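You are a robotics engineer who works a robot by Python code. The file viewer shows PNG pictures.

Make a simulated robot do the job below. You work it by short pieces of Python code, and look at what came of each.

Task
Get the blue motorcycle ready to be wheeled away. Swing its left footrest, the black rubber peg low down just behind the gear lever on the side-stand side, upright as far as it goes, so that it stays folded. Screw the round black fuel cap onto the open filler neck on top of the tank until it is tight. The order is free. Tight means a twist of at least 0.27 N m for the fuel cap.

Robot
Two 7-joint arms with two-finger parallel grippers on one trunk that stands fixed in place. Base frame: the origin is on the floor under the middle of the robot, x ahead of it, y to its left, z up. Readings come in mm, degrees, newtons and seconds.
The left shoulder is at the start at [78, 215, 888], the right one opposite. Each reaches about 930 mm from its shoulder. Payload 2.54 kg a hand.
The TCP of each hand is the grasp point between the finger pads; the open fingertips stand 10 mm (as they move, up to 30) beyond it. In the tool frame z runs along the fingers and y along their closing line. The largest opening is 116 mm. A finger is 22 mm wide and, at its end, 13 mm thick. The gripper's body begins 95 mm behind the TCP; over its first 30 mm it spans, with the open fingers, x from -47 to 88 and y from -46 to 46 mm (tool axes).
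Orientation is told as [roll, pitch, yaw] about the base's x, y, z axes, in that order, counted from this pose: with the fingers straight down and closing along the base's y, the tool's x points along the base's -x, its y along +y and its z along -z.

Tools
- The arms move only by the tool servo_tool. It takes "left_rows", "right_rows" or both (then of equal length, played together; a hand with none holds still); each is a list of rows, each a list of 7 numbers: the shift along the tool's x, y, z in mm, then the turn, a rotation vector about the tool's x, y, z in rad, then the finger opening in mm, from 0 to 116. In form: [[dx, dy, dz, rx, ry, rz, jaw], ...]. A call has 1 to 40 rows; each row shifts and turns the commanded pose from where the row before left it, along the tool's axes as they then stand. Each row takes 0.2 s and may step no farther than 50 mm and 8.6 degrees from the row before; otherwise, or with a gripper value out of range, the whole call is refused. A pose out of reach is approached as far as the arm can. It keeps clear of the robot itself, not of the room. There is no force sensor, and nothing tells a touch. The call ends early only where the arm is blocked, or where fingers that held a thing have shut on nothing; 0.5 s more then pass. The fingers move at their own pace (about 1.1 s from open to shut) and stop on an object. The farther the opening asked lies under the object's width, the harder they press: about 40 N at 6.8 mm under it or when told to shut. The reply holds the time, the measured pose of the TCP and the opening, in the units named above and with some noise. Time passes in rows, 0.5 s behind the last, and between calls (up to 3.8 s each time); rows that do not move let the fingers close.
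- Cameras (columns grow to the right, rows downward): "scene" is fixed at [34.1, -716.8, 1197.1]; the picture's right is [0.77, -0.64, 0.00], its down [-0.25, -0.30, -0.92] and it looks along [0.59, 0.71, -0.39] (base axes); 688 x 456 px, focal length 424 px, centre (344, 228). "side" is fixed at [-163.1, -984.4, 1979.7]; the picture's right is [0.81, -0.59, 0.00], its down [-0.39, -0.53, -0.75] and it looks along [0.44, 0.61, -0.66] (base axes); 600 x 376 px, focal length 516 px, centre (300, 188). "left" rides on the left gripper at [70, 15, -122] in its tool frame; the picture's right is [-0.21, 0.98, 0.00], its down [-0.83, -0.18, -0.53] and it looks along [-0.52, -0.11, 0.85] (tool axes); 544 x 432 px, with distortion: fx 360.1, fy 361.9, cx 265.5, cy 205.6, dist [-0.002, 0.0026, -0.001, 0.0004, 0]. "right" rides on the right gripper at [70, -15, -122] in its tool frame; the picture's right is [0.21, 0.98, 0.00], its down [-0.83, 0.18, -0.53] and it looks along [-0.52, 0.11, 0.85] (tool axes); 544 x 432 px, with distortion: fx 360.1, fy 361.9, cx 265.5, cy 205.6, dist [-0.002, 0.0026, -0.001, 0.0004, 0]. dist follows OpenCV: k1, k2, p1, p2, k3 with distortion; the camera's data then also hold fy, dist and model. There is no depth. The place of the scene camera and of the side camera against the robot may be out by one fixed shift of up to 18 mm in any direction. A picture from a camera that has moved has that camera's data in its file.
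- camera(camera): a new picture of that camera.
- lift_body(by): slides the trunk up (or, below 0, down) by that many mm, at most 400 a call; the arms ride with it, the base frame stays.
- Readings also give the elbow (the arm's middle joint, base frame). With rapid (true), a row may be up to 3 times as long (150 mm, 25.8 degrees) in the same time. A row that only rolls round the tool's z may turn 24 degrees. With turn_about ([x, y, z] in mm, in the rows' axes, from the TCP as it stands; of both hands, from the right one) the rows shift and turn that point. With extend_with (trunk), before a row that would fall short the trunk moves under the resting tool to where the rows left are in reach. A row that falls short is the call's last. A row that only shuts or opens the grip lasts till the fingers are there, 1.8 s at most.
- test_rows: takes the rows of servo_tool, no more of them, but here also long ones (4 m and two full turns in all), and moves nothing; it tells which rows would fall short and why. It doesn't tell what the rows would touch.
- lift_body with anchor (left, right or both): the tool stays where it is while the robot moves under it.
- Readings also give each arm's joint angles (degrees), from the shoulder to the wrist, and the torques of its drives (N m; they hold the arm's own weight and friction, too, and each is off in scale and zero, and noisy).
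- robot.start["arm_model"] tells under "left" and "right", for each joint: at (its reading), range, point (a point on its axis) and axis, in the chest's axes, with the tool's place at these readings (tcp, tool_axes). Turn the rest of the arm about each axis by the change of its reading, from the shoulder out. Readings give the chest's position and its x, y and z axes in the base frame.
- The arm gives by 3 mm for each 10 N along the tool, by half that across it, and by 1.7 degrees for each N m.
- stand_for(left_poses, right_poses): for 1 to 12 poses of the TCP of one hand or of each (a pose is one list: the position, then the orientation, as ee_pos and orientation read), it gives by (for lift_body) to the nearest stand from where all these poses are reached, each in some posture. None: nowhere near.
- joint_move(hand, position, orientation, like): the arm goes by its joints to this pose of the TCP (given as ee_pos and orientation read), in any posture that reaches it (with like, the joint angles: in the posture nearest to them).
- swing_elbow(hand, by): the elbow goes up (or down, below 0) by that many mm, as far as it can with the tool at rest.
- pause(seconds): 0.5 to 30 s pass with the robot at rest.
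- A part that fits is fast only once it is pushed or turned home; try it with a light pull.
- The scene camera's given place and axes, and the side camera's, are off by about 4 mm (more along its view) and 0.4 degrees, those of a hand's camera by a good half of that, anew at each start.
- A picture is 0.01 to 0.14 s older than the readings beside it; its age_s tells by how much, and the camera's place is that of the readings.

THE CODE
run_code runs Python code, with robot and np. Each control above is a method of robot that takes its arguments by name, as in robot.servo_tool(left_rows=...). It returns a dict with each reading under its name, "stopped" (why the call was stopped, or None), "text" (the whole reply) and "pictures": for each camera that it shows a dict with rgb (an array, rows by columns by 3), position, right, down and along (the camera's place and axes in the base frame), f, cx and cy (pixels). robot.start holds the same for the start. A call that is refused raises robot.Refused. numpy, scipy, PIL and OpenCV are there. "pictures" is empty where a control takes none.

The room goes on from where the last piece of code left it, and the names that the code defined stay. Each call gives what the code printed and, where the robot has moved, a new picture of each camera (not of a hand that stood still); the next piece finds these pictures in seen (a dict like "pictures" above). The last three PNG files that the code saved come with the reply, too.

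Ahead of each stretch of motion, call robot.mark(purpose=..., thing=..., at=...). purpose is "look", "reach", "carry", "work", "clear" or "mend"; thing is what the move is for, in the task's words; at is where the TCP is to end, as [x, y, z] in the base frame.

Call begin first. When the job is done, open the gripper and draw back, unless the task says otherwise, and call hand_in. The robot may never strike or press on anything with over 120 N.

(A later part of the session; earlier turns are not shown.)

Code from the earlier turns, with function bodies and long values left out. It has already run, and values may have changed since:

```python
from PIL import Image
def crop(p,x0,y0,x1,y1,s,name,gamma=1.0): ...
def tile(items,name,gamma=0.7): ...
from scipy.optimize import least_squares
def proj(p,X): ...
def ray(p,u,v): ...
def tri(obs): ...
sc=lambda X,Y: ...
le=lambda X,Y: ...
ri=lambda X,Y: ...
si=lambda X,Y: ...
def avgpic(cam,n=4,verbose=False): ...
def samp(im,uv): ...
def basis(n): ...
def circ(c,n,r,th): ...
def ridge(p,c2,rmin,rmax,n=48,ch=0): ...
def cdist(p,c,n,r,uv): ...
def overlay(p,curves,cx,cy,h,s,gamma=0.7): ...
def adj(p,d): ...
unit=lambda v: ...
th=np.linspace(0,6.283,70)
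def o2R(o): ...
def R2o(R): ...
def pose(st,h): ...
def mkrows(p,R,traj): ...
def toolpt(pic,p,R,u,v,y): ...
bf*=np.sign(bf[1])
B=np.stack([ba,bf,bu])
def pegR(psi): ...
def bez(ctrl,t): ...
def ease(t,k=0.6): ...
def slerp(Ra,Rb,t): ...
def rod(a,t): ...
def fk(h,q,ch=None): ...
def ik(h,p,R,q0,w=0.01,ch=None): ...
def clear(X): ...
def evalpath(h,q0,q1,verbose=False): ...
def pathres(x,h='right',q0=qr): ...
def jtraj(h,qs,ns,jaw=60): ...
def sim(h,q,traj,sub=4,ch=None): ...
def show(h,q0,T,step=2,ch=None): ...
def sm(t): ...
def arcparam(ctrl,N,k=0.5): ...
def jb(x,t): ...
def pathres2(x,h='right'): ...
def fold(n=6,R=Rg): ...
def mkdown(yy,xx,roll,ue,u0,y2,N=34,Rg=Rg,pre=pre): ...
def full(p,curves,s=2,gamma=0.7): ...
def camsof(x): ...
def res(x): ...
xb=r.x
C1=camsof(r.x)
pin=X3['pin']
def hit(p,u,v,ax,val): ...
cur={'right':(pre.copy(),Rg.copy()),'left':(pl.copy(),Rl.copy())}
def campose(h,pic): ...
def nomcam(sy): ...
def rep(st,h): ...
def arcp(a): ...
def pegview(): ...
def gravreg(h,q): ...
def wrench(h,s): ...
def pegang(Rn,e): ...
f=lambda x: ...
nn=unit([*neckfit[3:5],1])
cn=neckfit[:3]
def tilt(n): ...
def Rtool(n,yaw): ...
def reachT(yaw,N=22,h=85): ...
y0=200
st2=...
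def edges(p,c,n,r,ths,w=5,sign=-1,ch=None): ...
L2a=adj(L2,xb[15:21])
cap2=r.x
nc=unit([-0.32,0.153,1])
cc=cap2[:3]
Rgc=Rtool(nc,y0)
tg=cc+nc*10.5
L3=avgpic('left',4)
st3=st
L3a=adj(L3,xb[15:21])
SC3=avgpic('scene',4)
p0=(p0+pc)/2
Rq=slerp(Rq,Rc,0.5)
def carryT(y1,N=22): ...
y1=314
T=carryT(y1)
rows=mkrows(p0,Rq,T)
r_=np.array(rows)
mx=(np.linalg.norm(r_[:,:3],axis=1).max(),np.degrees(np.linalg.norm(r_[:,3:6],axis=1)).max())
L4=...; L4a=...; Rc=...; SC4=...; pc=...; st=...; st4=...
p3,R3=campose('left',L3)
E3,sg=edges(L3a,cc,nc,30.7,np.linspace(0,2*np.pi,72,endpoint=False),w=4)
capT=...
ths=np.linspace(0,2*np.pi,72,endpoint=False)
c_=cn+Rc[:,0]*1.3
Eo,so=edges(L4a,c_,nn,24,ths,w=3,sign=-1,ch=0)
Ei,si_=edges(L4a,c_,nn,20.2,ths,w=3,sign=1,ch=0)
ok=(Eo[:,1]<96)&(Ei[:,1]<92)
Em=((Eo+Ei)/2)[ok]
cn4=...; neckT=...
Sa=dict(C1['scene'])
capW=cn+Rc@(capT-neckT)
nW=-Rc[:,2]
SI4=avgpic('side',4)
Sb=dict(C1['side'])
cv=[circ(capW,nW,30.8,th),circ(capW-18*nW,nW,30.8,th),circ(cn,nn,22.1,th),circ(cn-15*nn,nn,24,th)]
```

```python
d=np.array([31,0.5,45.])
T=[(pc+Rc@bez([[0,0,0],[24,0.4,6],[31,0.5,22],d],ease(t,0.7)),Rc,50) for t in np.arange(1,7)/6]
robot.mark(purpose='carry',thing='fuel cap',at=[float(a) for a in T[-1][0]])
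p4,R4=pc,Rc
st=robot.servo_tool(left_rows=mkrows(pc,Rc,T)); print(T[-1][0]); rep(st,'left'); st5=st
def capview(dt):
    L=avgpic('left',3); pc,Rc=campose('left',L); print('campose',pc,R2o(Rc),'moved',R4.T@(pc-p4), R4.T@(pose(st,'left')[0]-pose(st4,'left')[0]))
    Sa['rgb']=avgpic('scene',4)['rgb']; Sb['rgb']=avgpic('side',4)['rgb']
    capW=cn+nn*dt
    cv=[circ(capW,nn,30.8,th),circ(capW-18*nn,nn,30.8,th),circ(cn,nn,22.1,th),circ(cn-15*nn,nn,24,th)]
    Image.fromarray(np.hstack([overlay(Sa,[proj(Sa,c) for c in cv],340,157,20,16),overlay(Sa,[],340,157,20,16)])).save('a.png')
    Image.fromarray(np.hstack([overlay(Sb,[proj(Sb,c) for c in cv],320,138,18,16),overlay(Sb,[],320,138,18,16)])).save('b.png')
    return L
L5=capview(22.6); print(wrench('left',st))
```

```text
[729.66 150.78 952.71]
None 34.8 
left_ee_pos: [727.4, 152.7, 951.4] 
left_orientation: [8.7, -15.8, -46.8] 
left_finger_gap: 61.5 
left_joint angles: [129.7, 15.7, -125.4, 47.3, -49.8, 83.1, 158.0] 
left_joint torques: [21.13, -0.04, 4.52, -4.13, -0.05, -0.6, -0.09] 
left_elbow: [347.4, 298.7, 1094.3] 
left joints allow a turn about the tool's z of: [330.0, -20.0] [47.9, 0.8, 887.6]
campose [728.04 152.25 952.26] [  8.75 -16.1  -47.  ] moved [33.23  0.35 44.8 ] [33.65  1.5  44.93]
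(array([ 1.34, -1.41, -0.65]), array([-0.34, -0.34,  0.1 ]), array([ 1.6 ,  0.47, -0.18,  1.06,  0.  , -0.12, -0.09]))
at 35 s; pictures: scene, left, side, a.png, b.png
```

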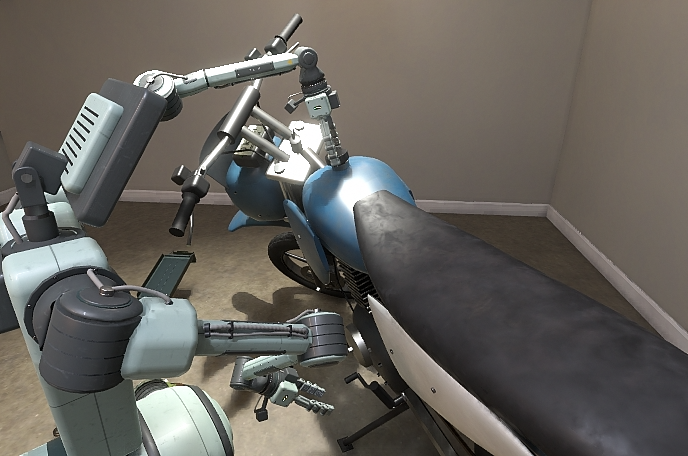

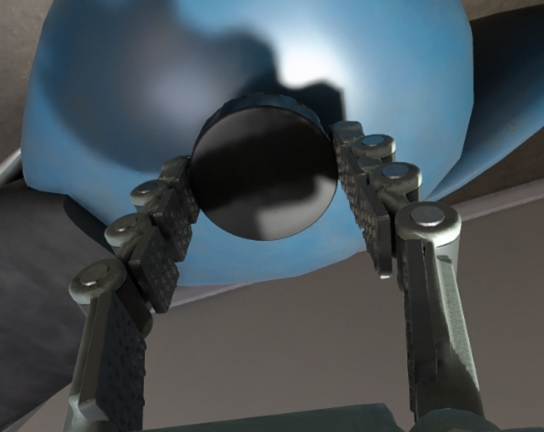

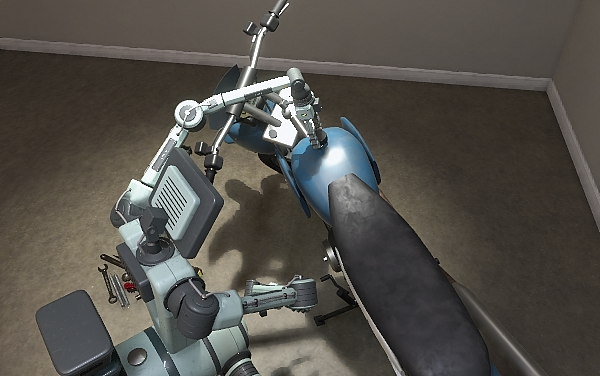

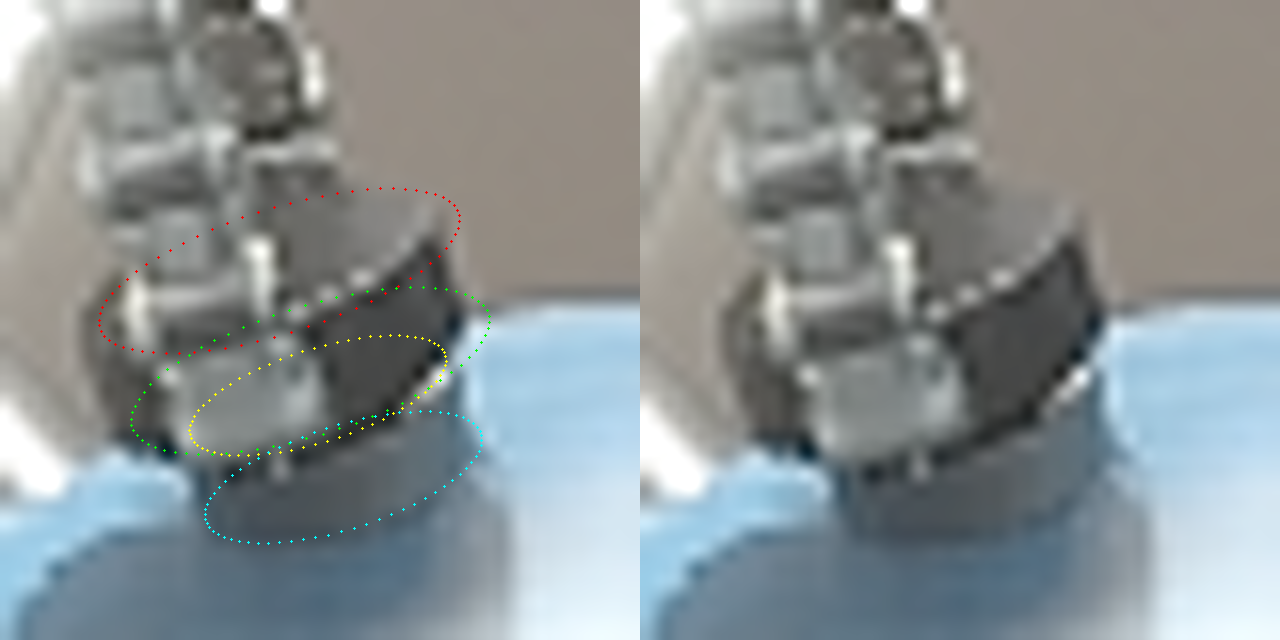

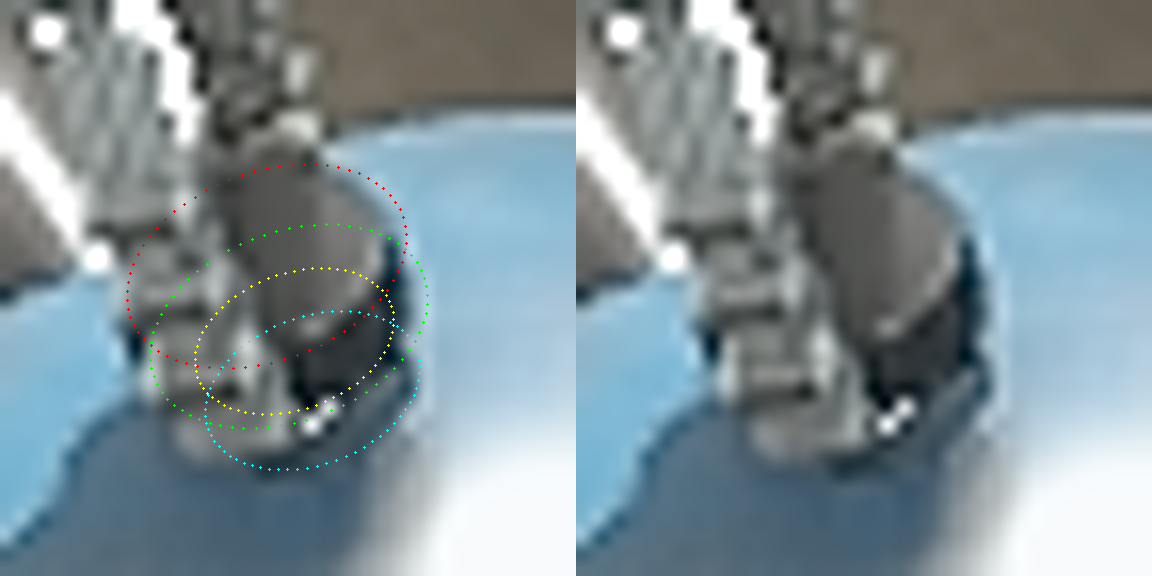

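```python
rows=[[-3.0,-0.2,1.5,0,0,0,50],[-0.2,0,3,0,0,0,50],[0,0,4,0,0,0,50],[0,0,4,0,0,0,50],[0,0,3.5,0,0,0,50]]
pc,Rc=campose('left',L5)
robot.mark(purpose='carry',thing='fuel cap',at=[float(a) for a in pc+Rc@np.array([-3.2,-0.2,16])])
st=robot.servo_tool(left_rows=rows); rep(st,'left'); st6=st
L6=capview(6.6); print(wrench('left',st))
```

```text
None 36.0 
left_ee_pos: [732.8, 150.4, 941.8] 
left_orientation: [8.8, -15.6, -46.7] 
left_finger_gap: 61.5 
left_joint angles: [128.4, 14.9, -125.5, 46.5, -50.1, 82.5, 158.0] 
left_joint torques: [17.62, -2.92, 4.89, -3.96, 0.16, -1.89, -0.1] 
left_elbow: [351.1, 287.5, 1090.7] 
left joints allow a turn about the tool's z of: [330.0, -20.0] [46.8, 0.0, 887.5]
campose [733.86 148.99 941.36] [  8.87 -15.64 -46.85] moved [30.12  0.44 57.2 ] [31.14  2.18 55.88]
(array([-6.02,  0.1 ,  5.56]), array([-0.27,  0.03,  0.1 ]), array([-2.18, -2.56,  0.24,  1.24,  0.22, -1.41, -0.1 ]))
at 36 s; pictures: scene, left, side, a.png, b.png
```

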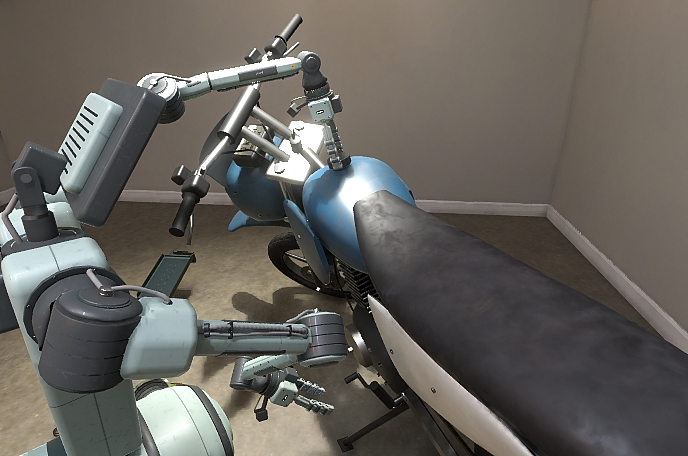

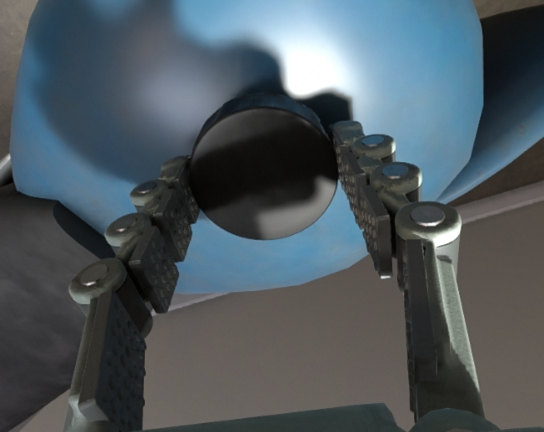

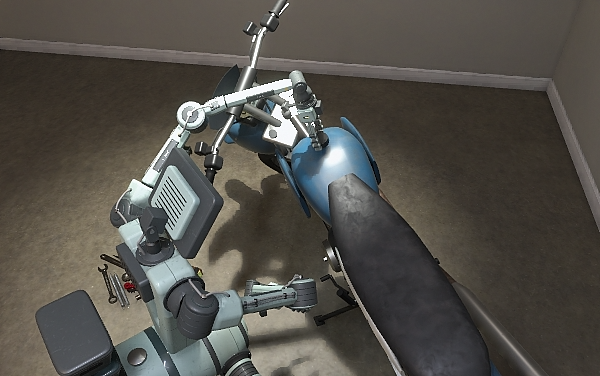

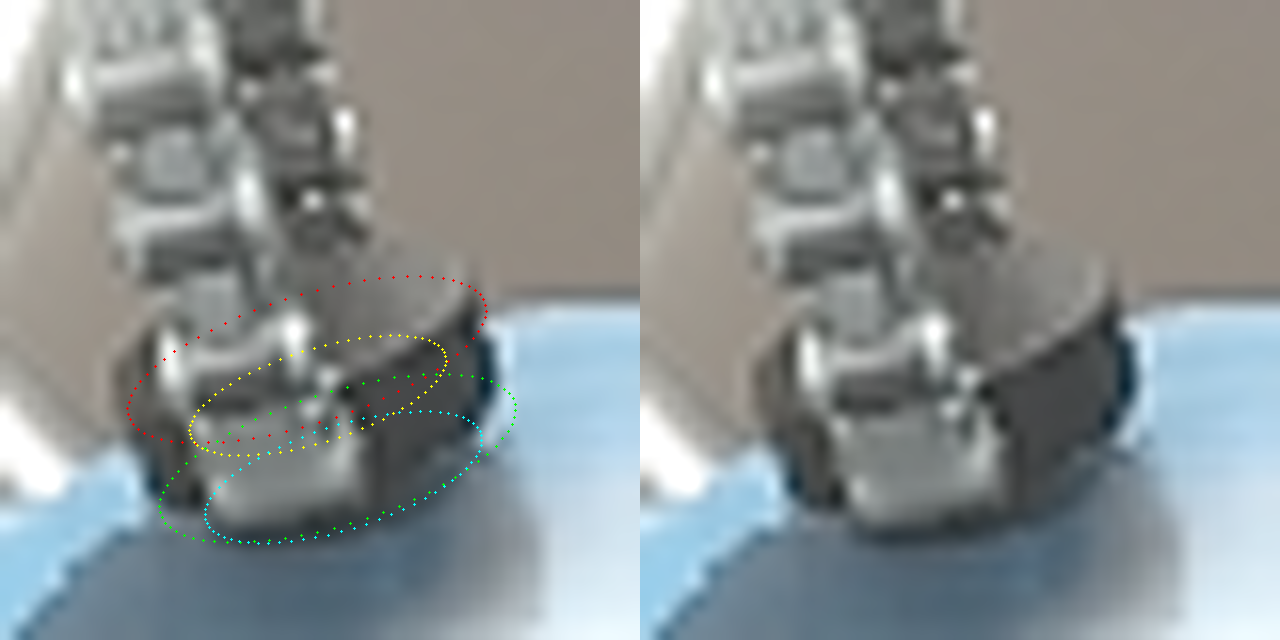

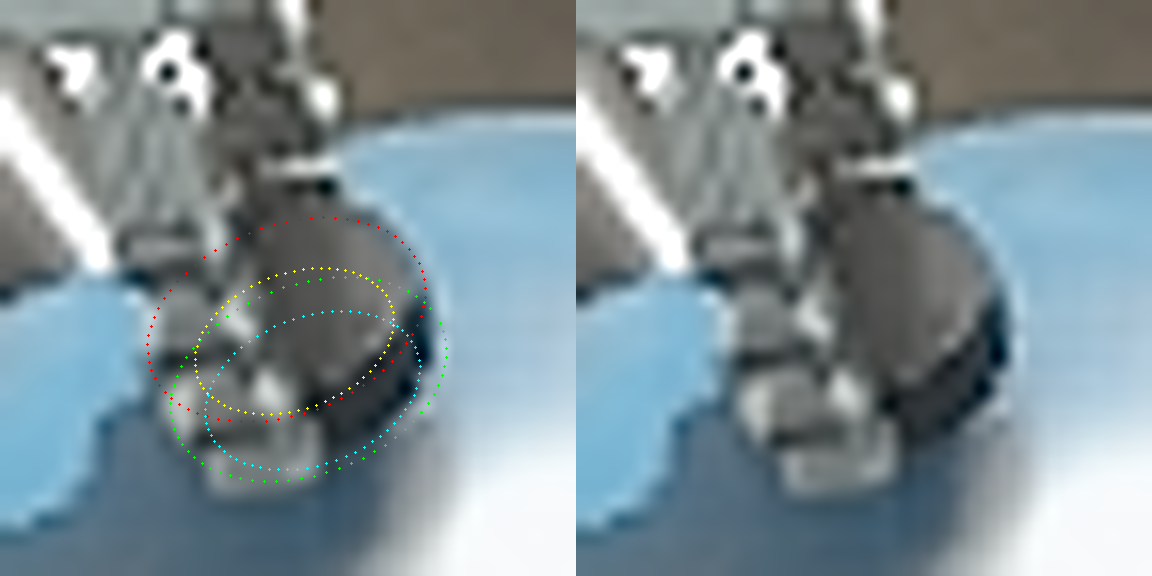

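```python
turned=0
def twist(deg,feed,step=15,dx=0):
    global st,turned
    n=int(np.ceil(deg/step)); rows=[[dx if i==0 else 0,0,feed/n,0,0,float(np.radians(deg/n)),50] for i in range(n)]
    pp,RR=pose(st,'left'); robot.mark(purpose='work',thing='fuel cap',at=[float(a) for a in pp+RR[:,2]*feed])
    st=robot.servo_tool(left_rows=rows); turned+=deg
    pp,RR=pose(st,'left'); F,M,d=wrench('left',st)
    print(turned,st['stopped'],'pos',R4.T@(pp-p4),'j7',st['left_joint angles'][6],'t7',st['left_joint torques'][6],'F',R4.T@RR@F,'M',M,'gap',st['left_finger_gap'],'yaw',np.degrees(np.arctan2(*(R4.T@RR[:,0])[[1,0]])).round(1))
twist(180,2.5,dx=1.0)
L7=capview(8); rep(st,'left')
tile([(L6,265,170,100,3),(L7,265,170,100,3)],'c.png',0.5)
```

```text
180 None pos [31.02 -0.05 58.08] j7 -18.1 t7 -0.13 F [-0.36  0.37  5.77] M [ 0.4  -0.17  0.13] gap 61.5 yaw 179.7
campose [733.9  148.74 939.33] [ -8.74  15.93 133.15] moved [30.48 -0.01 59.16] [30.47  1.37 57.63]
None 38.8 
left_ee_pos: [733.2, 149.2, 940.2] 
left_orientation: [-8.7, 16.0, 133.3] 
left_finger_gap: 61.5 
left_joint angles: [121.8, 18.2, -107.2, 46.8, -66.6, 88.0, -18.1] 
left_joint torques: [17.04, -1.21, 3.67, -2.26, -0.61, -0.57, -0.13] 
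left_elbow: [369.2, 306.4, 1059.0] 
left joints allow a turn about the tool's z of: [150.0, -200.0] [46.9, -0.1, 887.4]
at 39 s; pictures: scene, left, side, a.png, b.png, c.png
```

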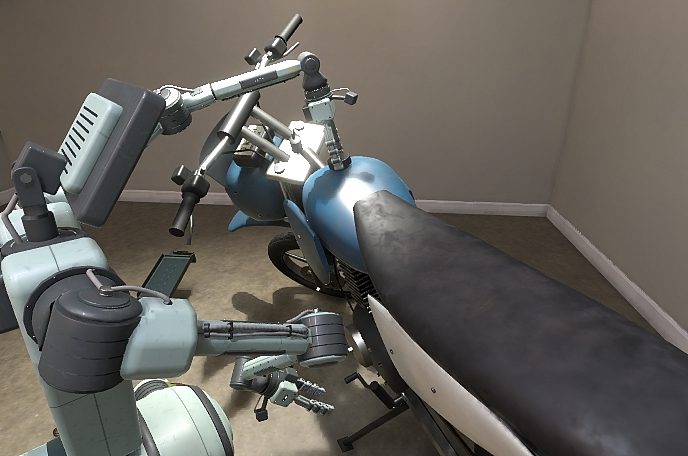

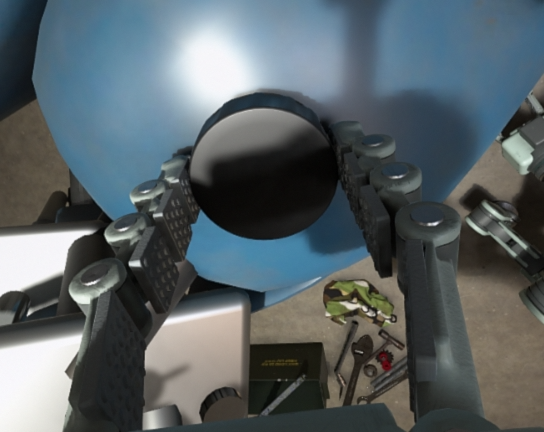

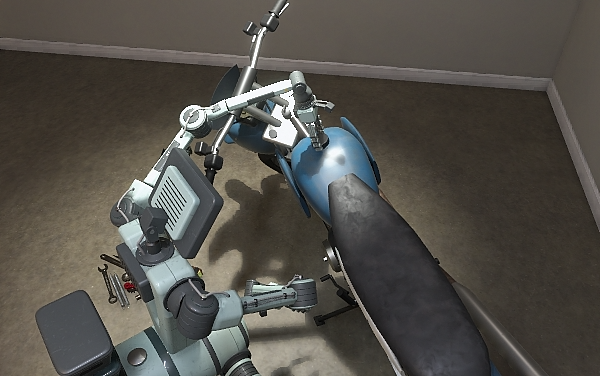

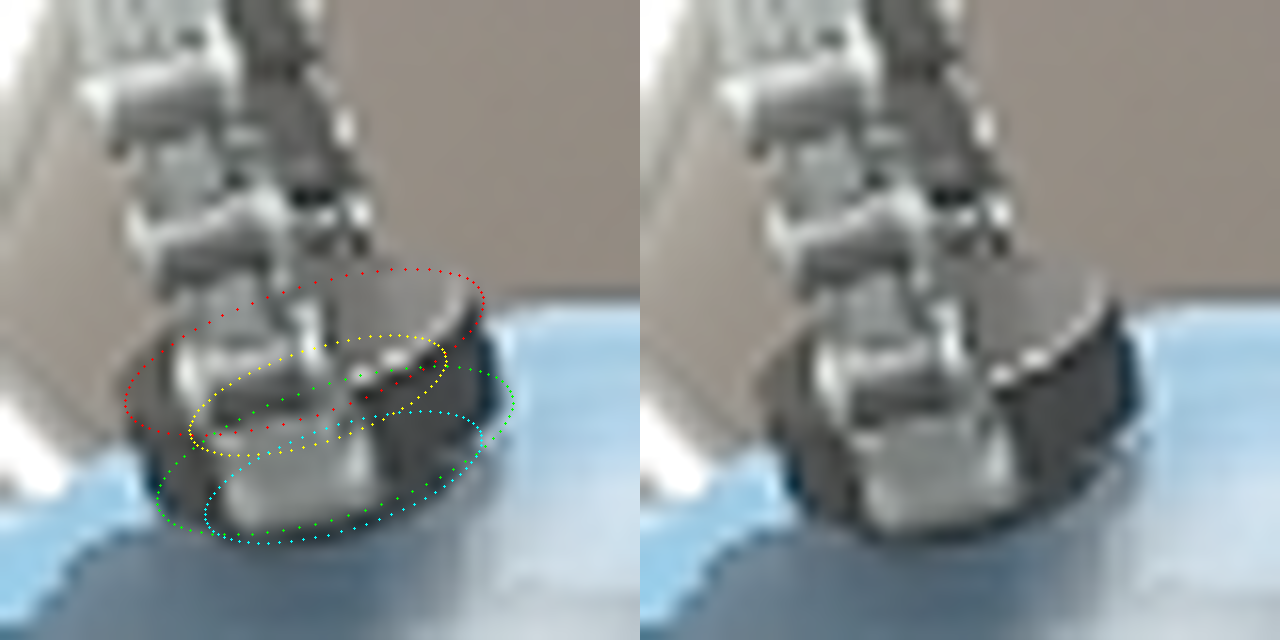

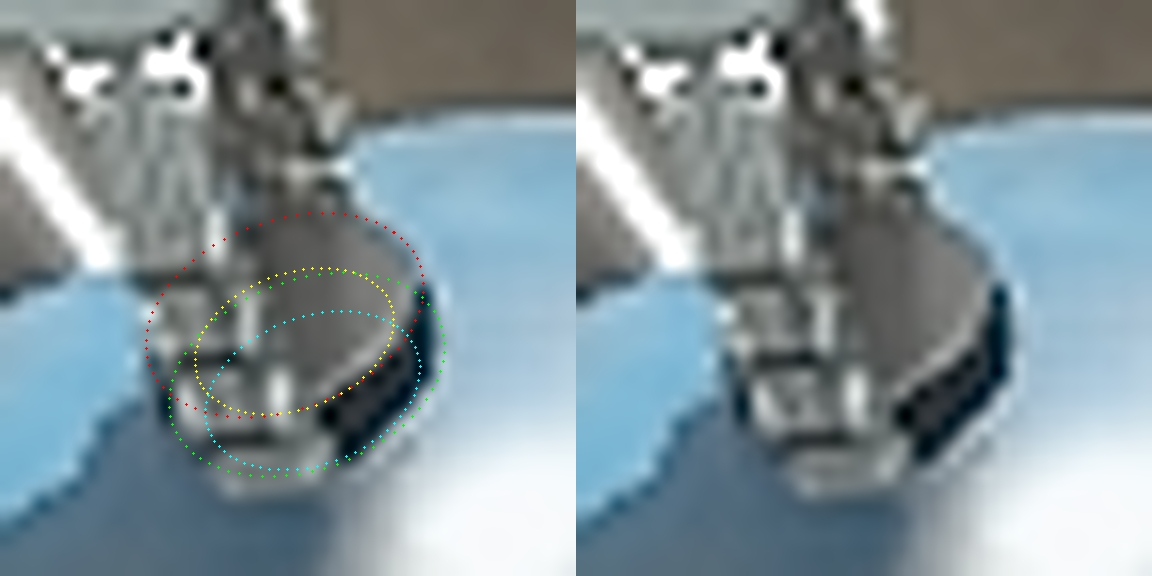

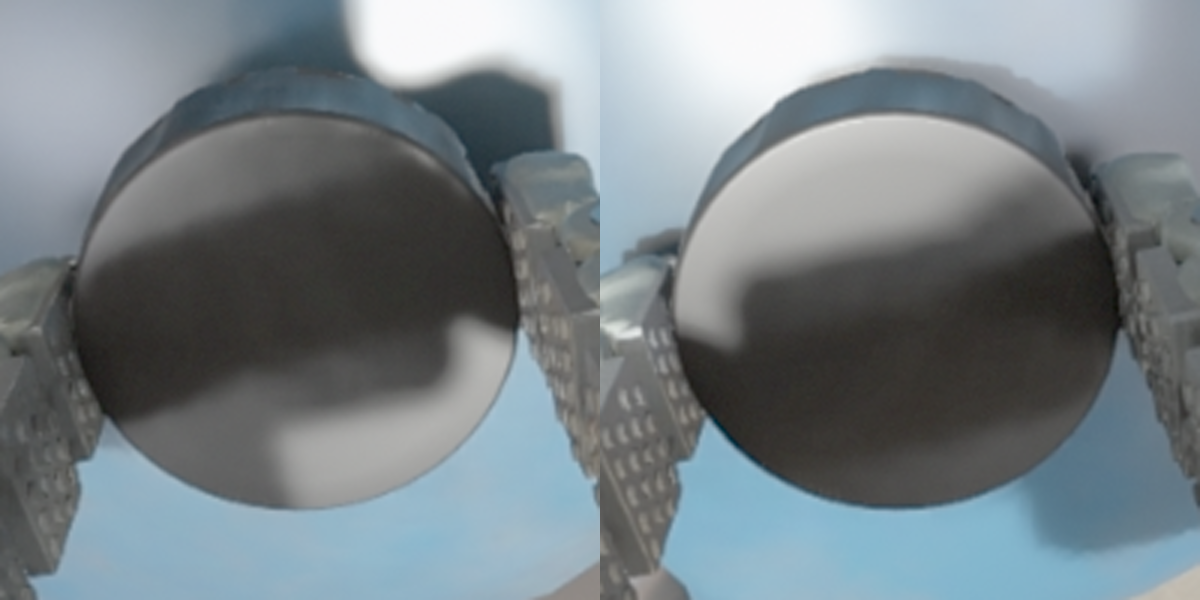

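```python
for dg in (85,30,30):
    twist(dg,dg/360*4)
    if st['left_joint torques'][6]<-0.3 or st['stopped']: break
L8=capview(7); rep(st,'left')
tile([(L7,265,170,100,3),(L8,265,170,100,3)],'c.png',0.5)
```

```text
265 None pos [30.92 -1.33 59.49] j7 -102.3 t7 -0.15 F [-2.37  1.57  8.33] M [ 0.23 -0.46  0.16] gap 61.5 yaw -95.4
295 None pos [31.24 -1.31 59.82] j7 -131.8 t7 -0.13 F [-3.07  0.54  6.04] M [-0.25 -0.17  0.13] gap 61.5 yaw -65.5
325 None pos [32.44 -0.51 59.92] j7 -161.8 t7 -0.14 F [-2.87 -0.01  6.43] M [-0.24 -0.31  0.15] gap 61.5 yaw -35.4
campose [733.67 148.14 937.53] [ -2.09 -17.91 -10.15] moved [30.7  -0.87 60.86] [31.89  0.9  59.46]
None 41.7 
left_ee_pos: [732.5, 149.7, 938.0] 
left_orientation: [-2.1, -17.8, -10.0] 
left_finger_gap: 61.5 
left_joint angles: [118.6, 18.9, -99.1, 47.0, -73.9, 91.1, -161.8] 
left_joint torques: [17.43, -1.68, 4.44, -0.92, -0.22, -1.39, -0.14] 
left_elbow: [378.5, 312.7, 1042.5] 
left joints allow a turn about the tool's z of: [10.0, -340.0] [46.9, -0.1, 887.7]
at 42 s; pictures: scene, left, side, a.png, b.png, c.png
```

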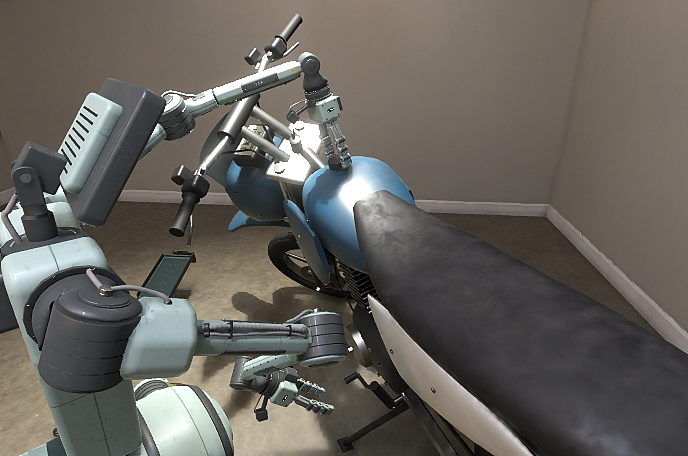

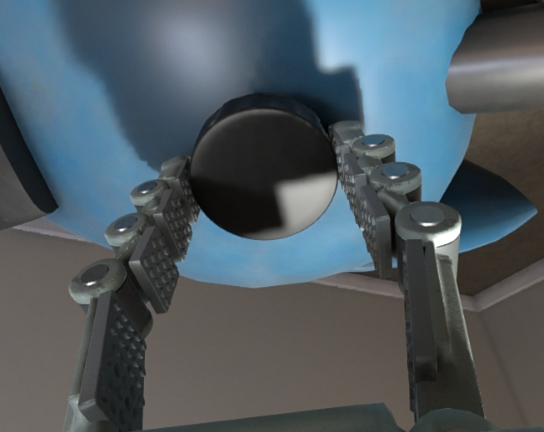

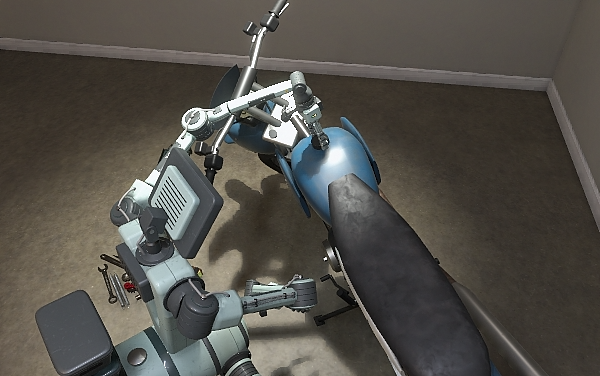

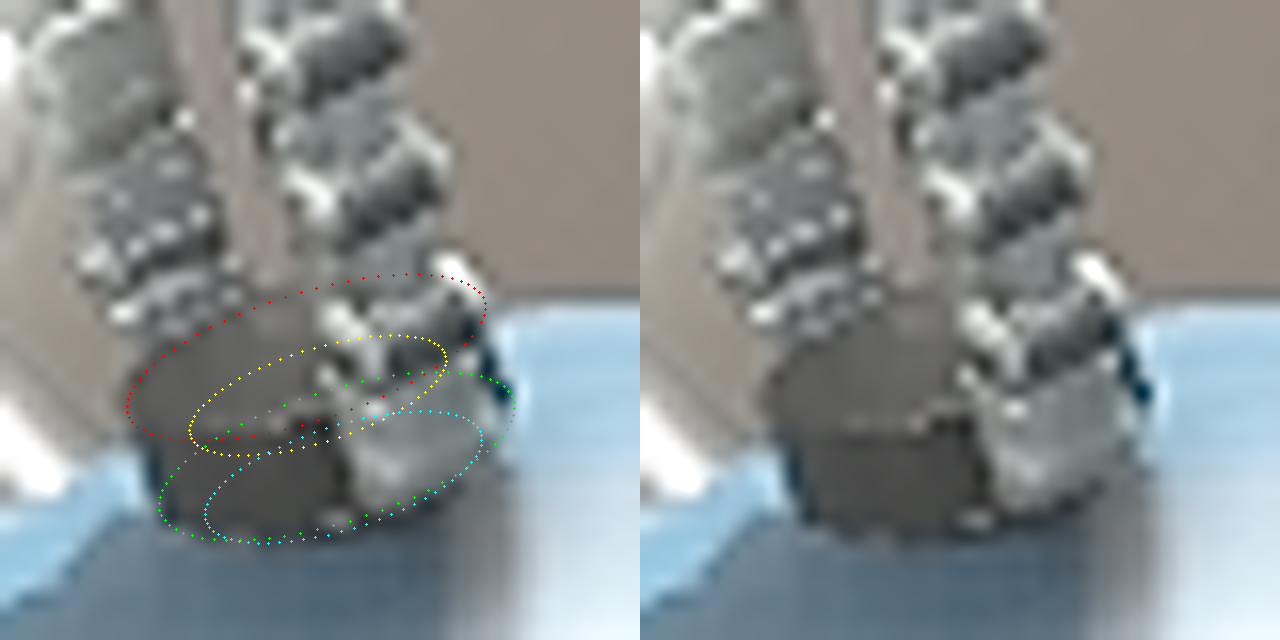

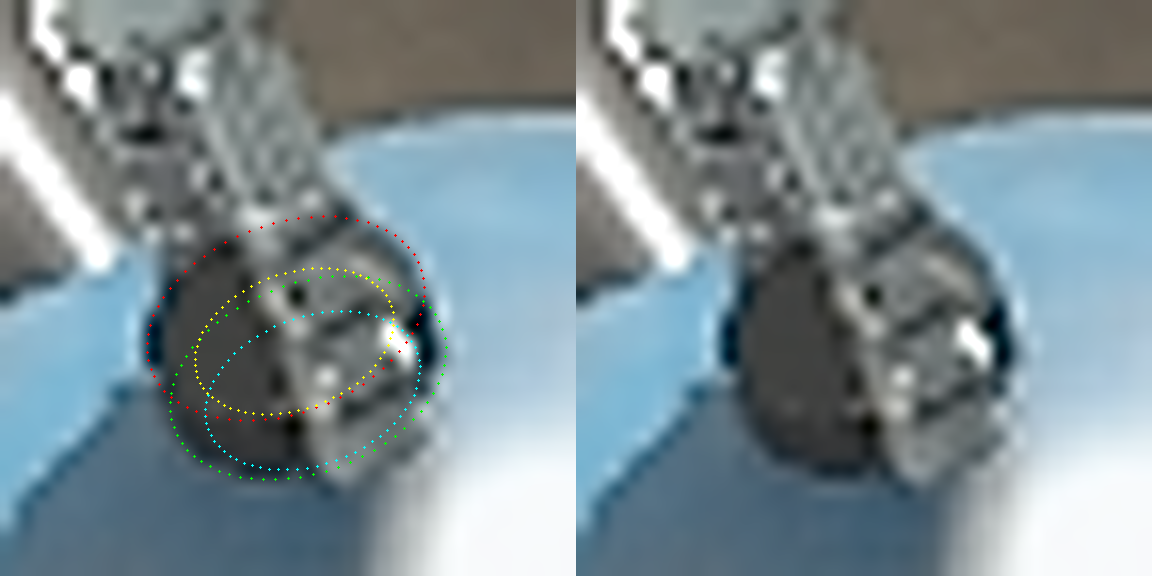

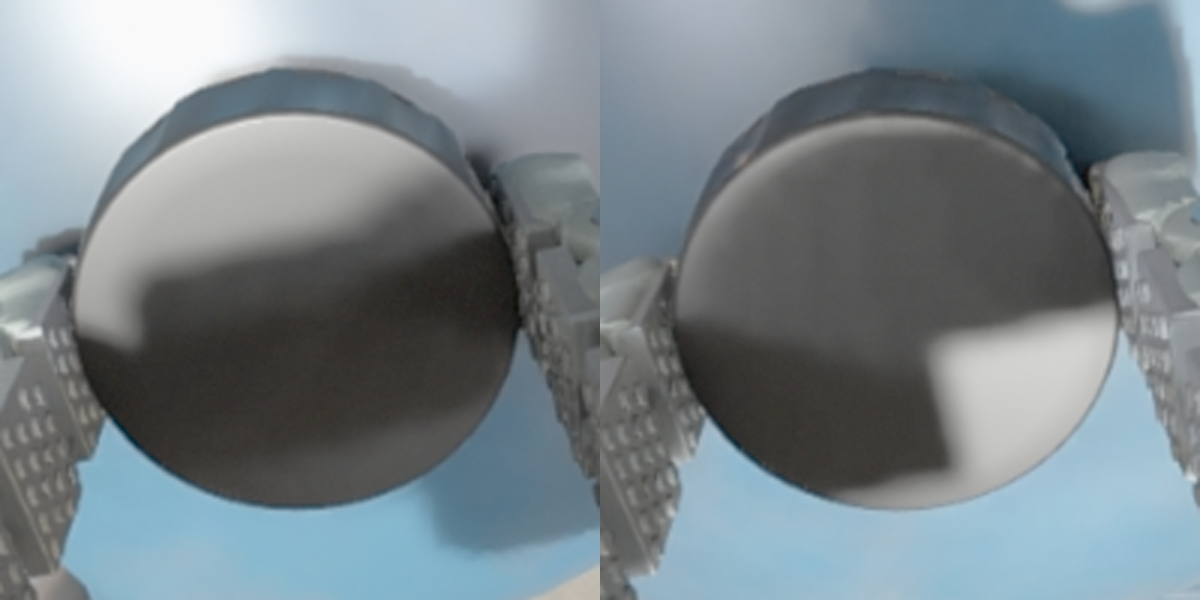

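```python
pp,RR=pose(st,'left')
rows=[[0,0,-3.8,0,0,0,50],[0,0,0,0,0,0,76]]+[[0,0,0,0,0,float(-np.radians(22.5)),76]]*14+[[0,0,0,0,0,0,76],[0,0,0,0,0,0,50]]
tt=robot.test_rows(left_rows=rows)['text']; print(tt)
if tt.startswith('every'):
    robot.mark(purpose='reach',thing='fuel cap',at=[float(a) for a in pp])
    st=robot.servo_tool(left_rows=rows); rep(st,'left'); print(wrench('left',st))
    L9=capview(7)
    tile([(L8,265,170,100,3),(L9,265,170,100,3)],'c.png',0.5)
```

```text
every row is in reach
None 46.9 
left_ee_pos: [733.7, 148.6, 938.2] 
left_orientation: [11.5, -14.1, -56.9] 
left_finger_gap: 62.9 
left_joint angles: [127.4, 15.8, -122.8, 47.4, -52.8, 82.4, 149.2] 
left_joint torques: [21.06, -0.78, 4.29, -3.89, -0.17, -0.48, -0.08] 
left_elbow: [355.2, 295.9, 1084.9] 
left joints allow a turn about the tool's z of: [320.0, -30.0] [47.4, 0.5, 887.3]
(array([ 0.59, -1.63, -0.15]), array([-0.44, -0.01,  0.09]), array([ 1.21, -0.37, -0.6 ,  1.05, -0.1 ,  0.  , -0.08]))
campose [735.11 147.54 936.86] [ 11.56 -14.19 -57.06] moved [29.52 -0.39 61.98] [30.27  0.99 59.73]
at 47 s; pictures: scene, left, side, a.png, b.png, c.png
```

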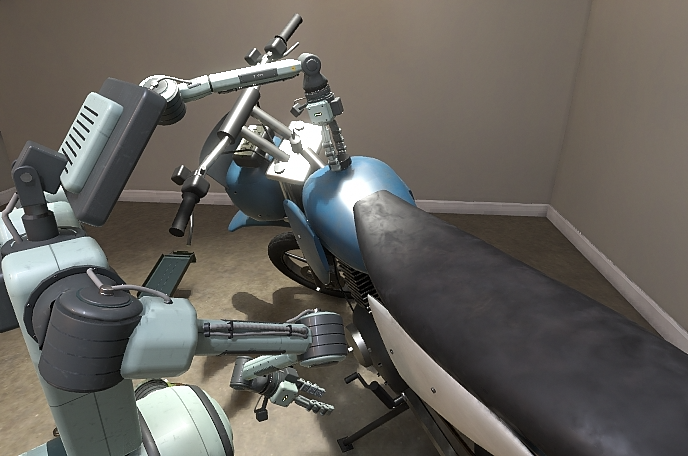

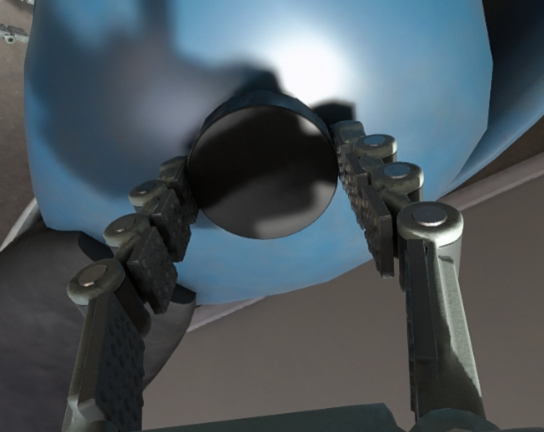

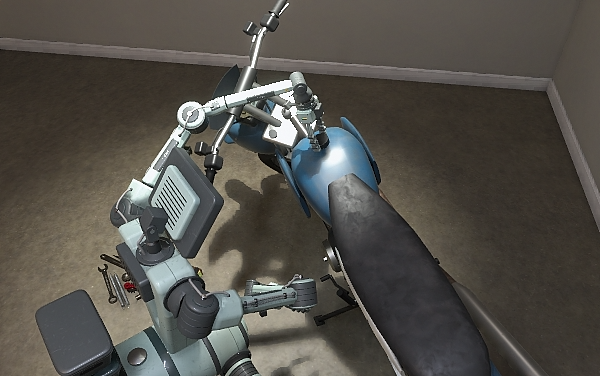

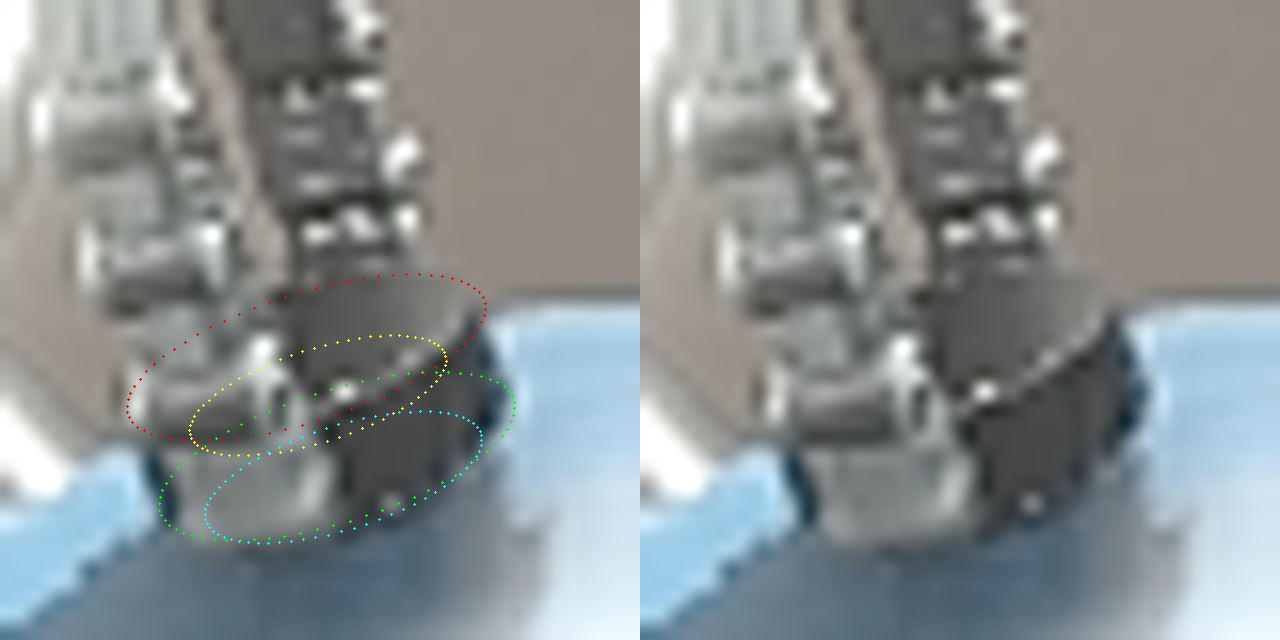

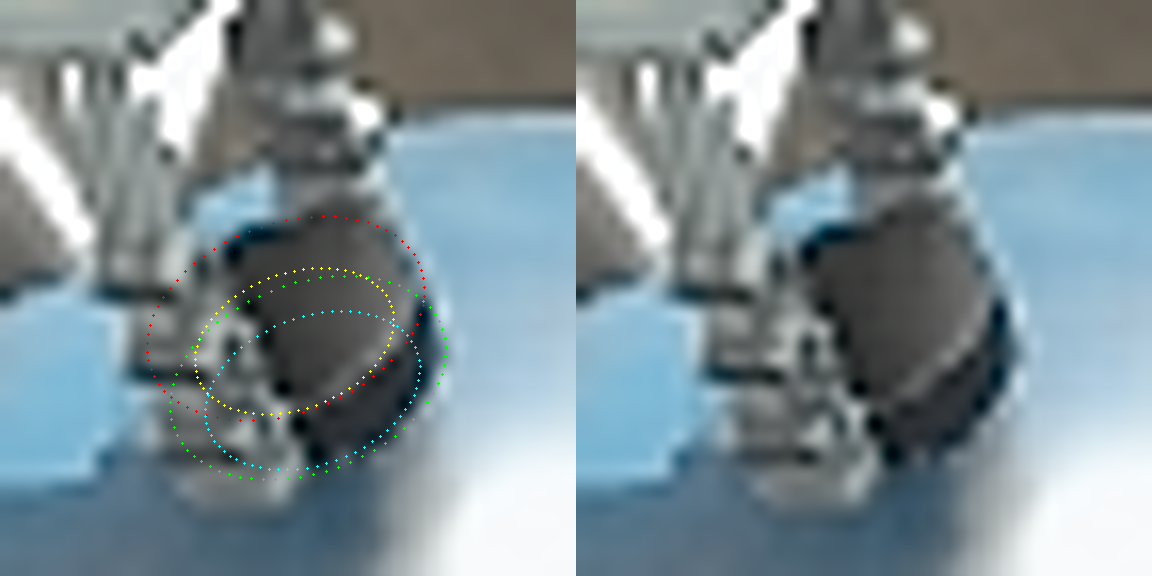

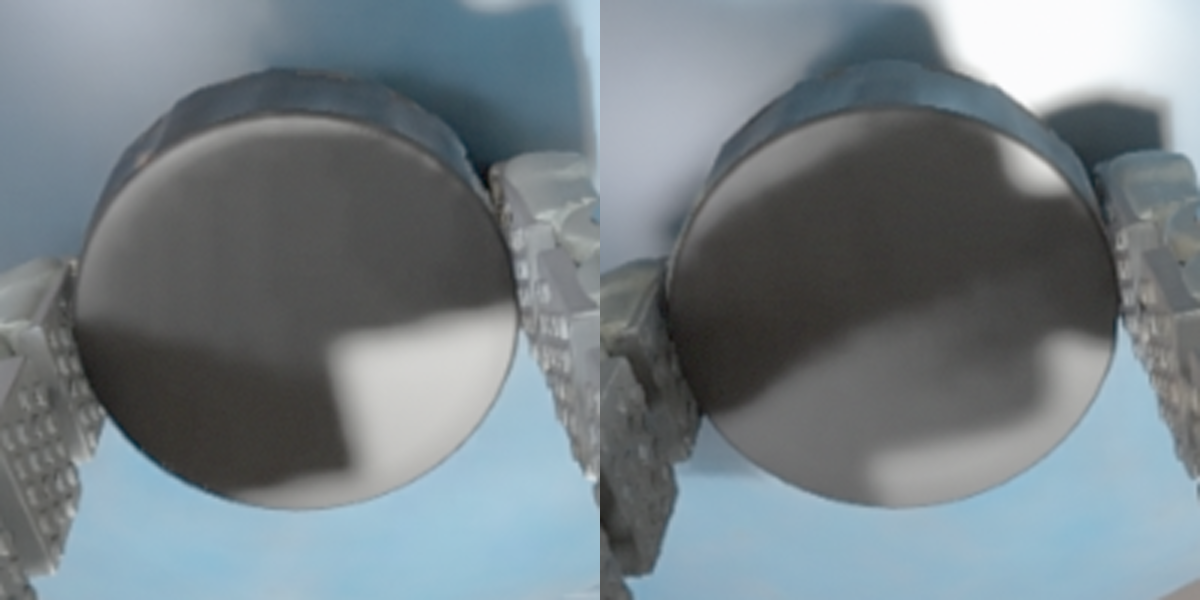

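```python
for i in range(10):
    twist(30,30/360*4+(1.0 if i==0 else 0))
    if st['left_joint torques'][6]<-0.28 or st['stopped']: break
L10=capview(5); rep(st,'left')
tile([(L9,265,170,100,3),(L10,265,170,100,3)],'c.png',0.5)
```

```text
355 None pos [30.83 -0.68 60.46] j7 120.2 t7 -0.57 F [-0.42 -0.47  3.29] M [-0.3   0.13  0.56] gap 62.9 yaw 38.9
campose [735.36 147.26 937.52] [ 16.85  -6.79 -85.95] moved [28.98 -0.32 61.46] [30.28  0.73 60.01]
None 47.7 
left_ee_pos: [733.6, 148.4, 937.9] 
left_orientation: [16.9, -6.7, -85.7] 
left_finger_gap: 62.9 
left_joint angles: [126.7, 16.0, -121.1, 47.1, -54.3, 83.1, 120.2] 
left_joint torques: [18.94, -1.43, 4.08, -3.13, -0.24, -0.79, -0.57] 
left_elbow: [357.8, 298.1, 1082.8] 
left joints allow a turn about the tool's z of: [290.0, -60.0] [46.7, 0.7, 887.1]
at 48 s; pictures: scene, left, side, a.png, b.png, c.png
```

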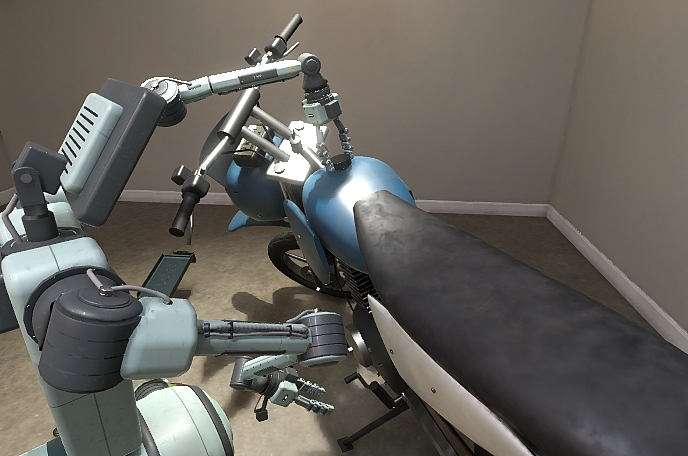

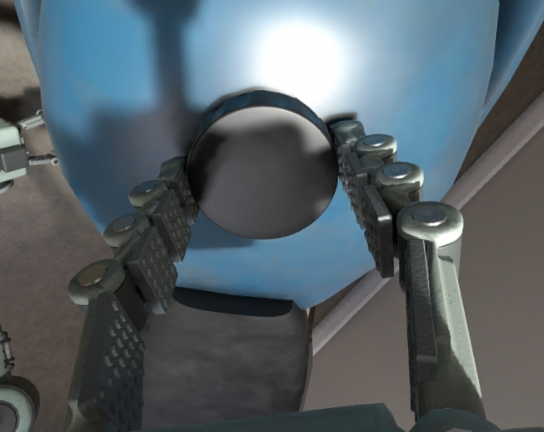

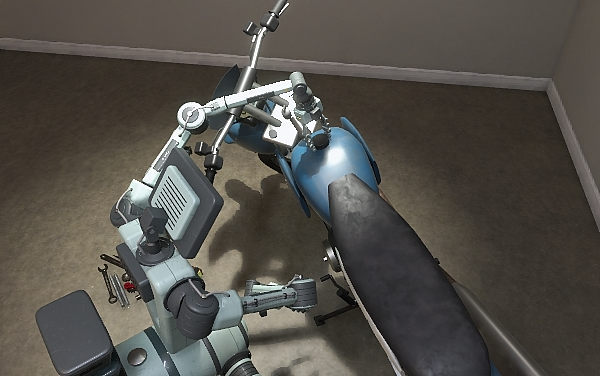

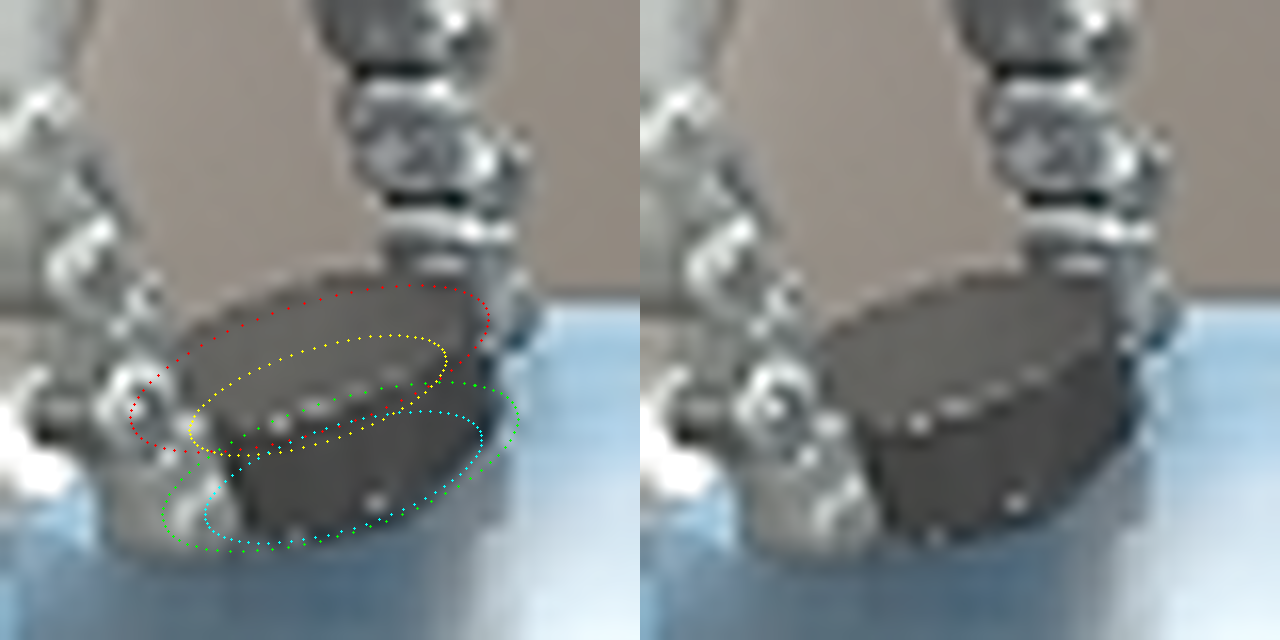

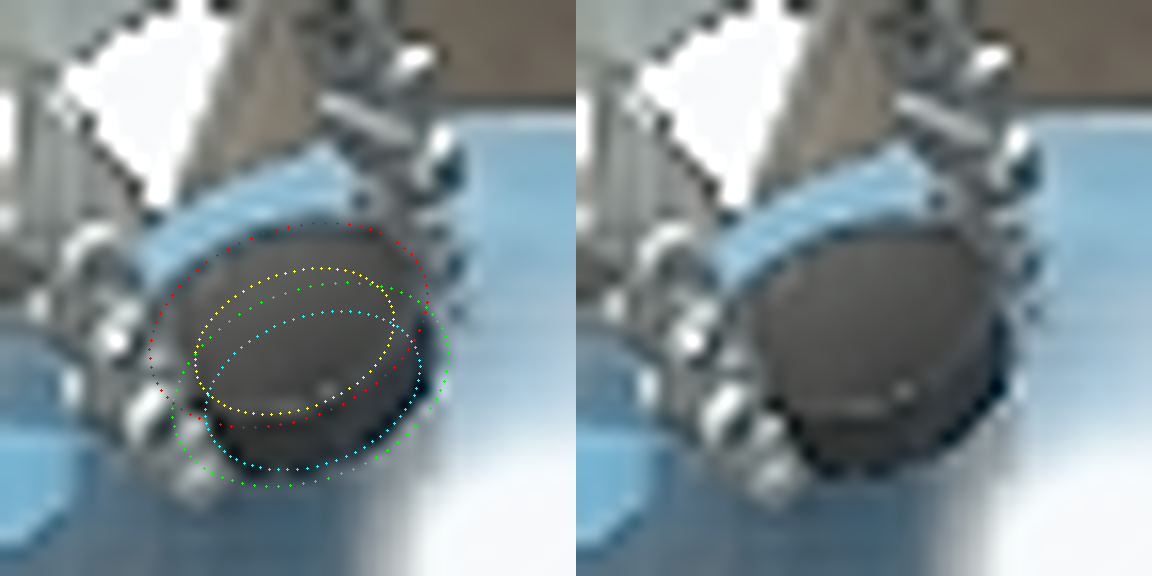

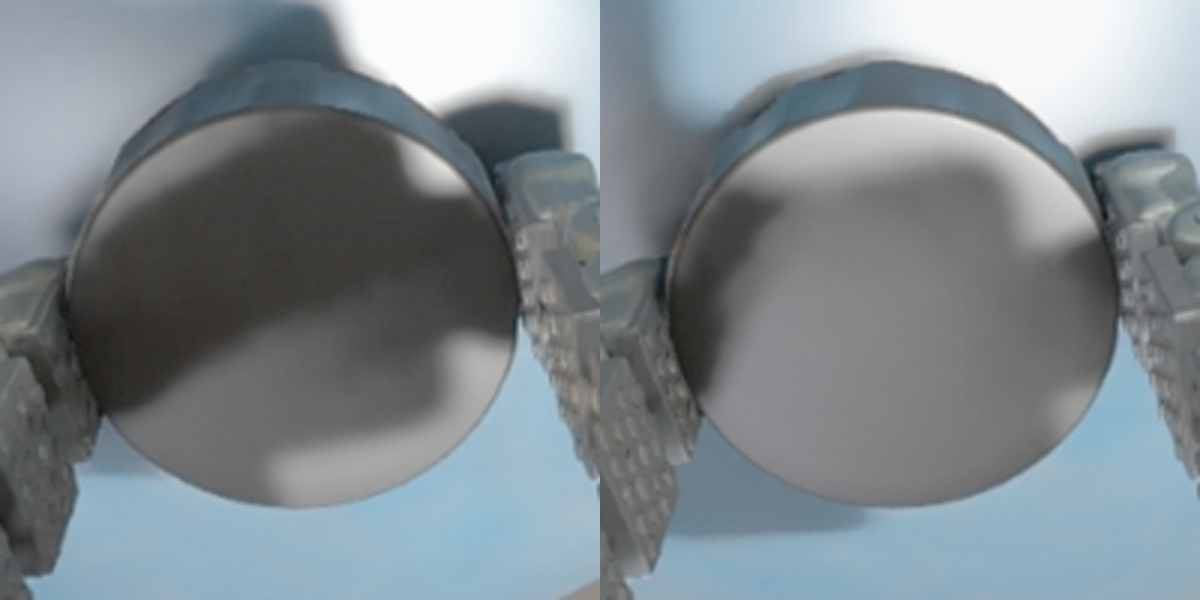

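```python
twist(7,0,step=4)
L11=avgpic('left',3); rep(st,'left')
tile([(L10,265,170,100,3),(L11,265,170,100,3)],'c.png',0.5)
```

```text
362 None pos [30.95 -0.64 60.64] j7 113.6 t7 -0.58 F [ 0.28 -0.46  2.37] M [-0.3   0.2   0.57] gap 62.9 yaw 45.9
None 48.4 
left_ee_pos: [733.6, 148.5, 937.7] 
left_orientation: [17.6, -4.9, -92.5] 
left_finger_gap: 62.9 
left_joint angles: [126.5, 16.4, -120.2, 47.4, -55.1, 83.2, 113.6] 
left_joint torques: [19.27, -1.08, 4.33, -3.19, -0.36, -0.63, -0.58] 
left_elbow: [358.6, 298.8, 1085.1] 
left joints allow a turn about the tool's z of: [290.0, -60.0] [46.7, 0.6, 887.1]
at 48 s; pictures: scene, left, side, c.png
```

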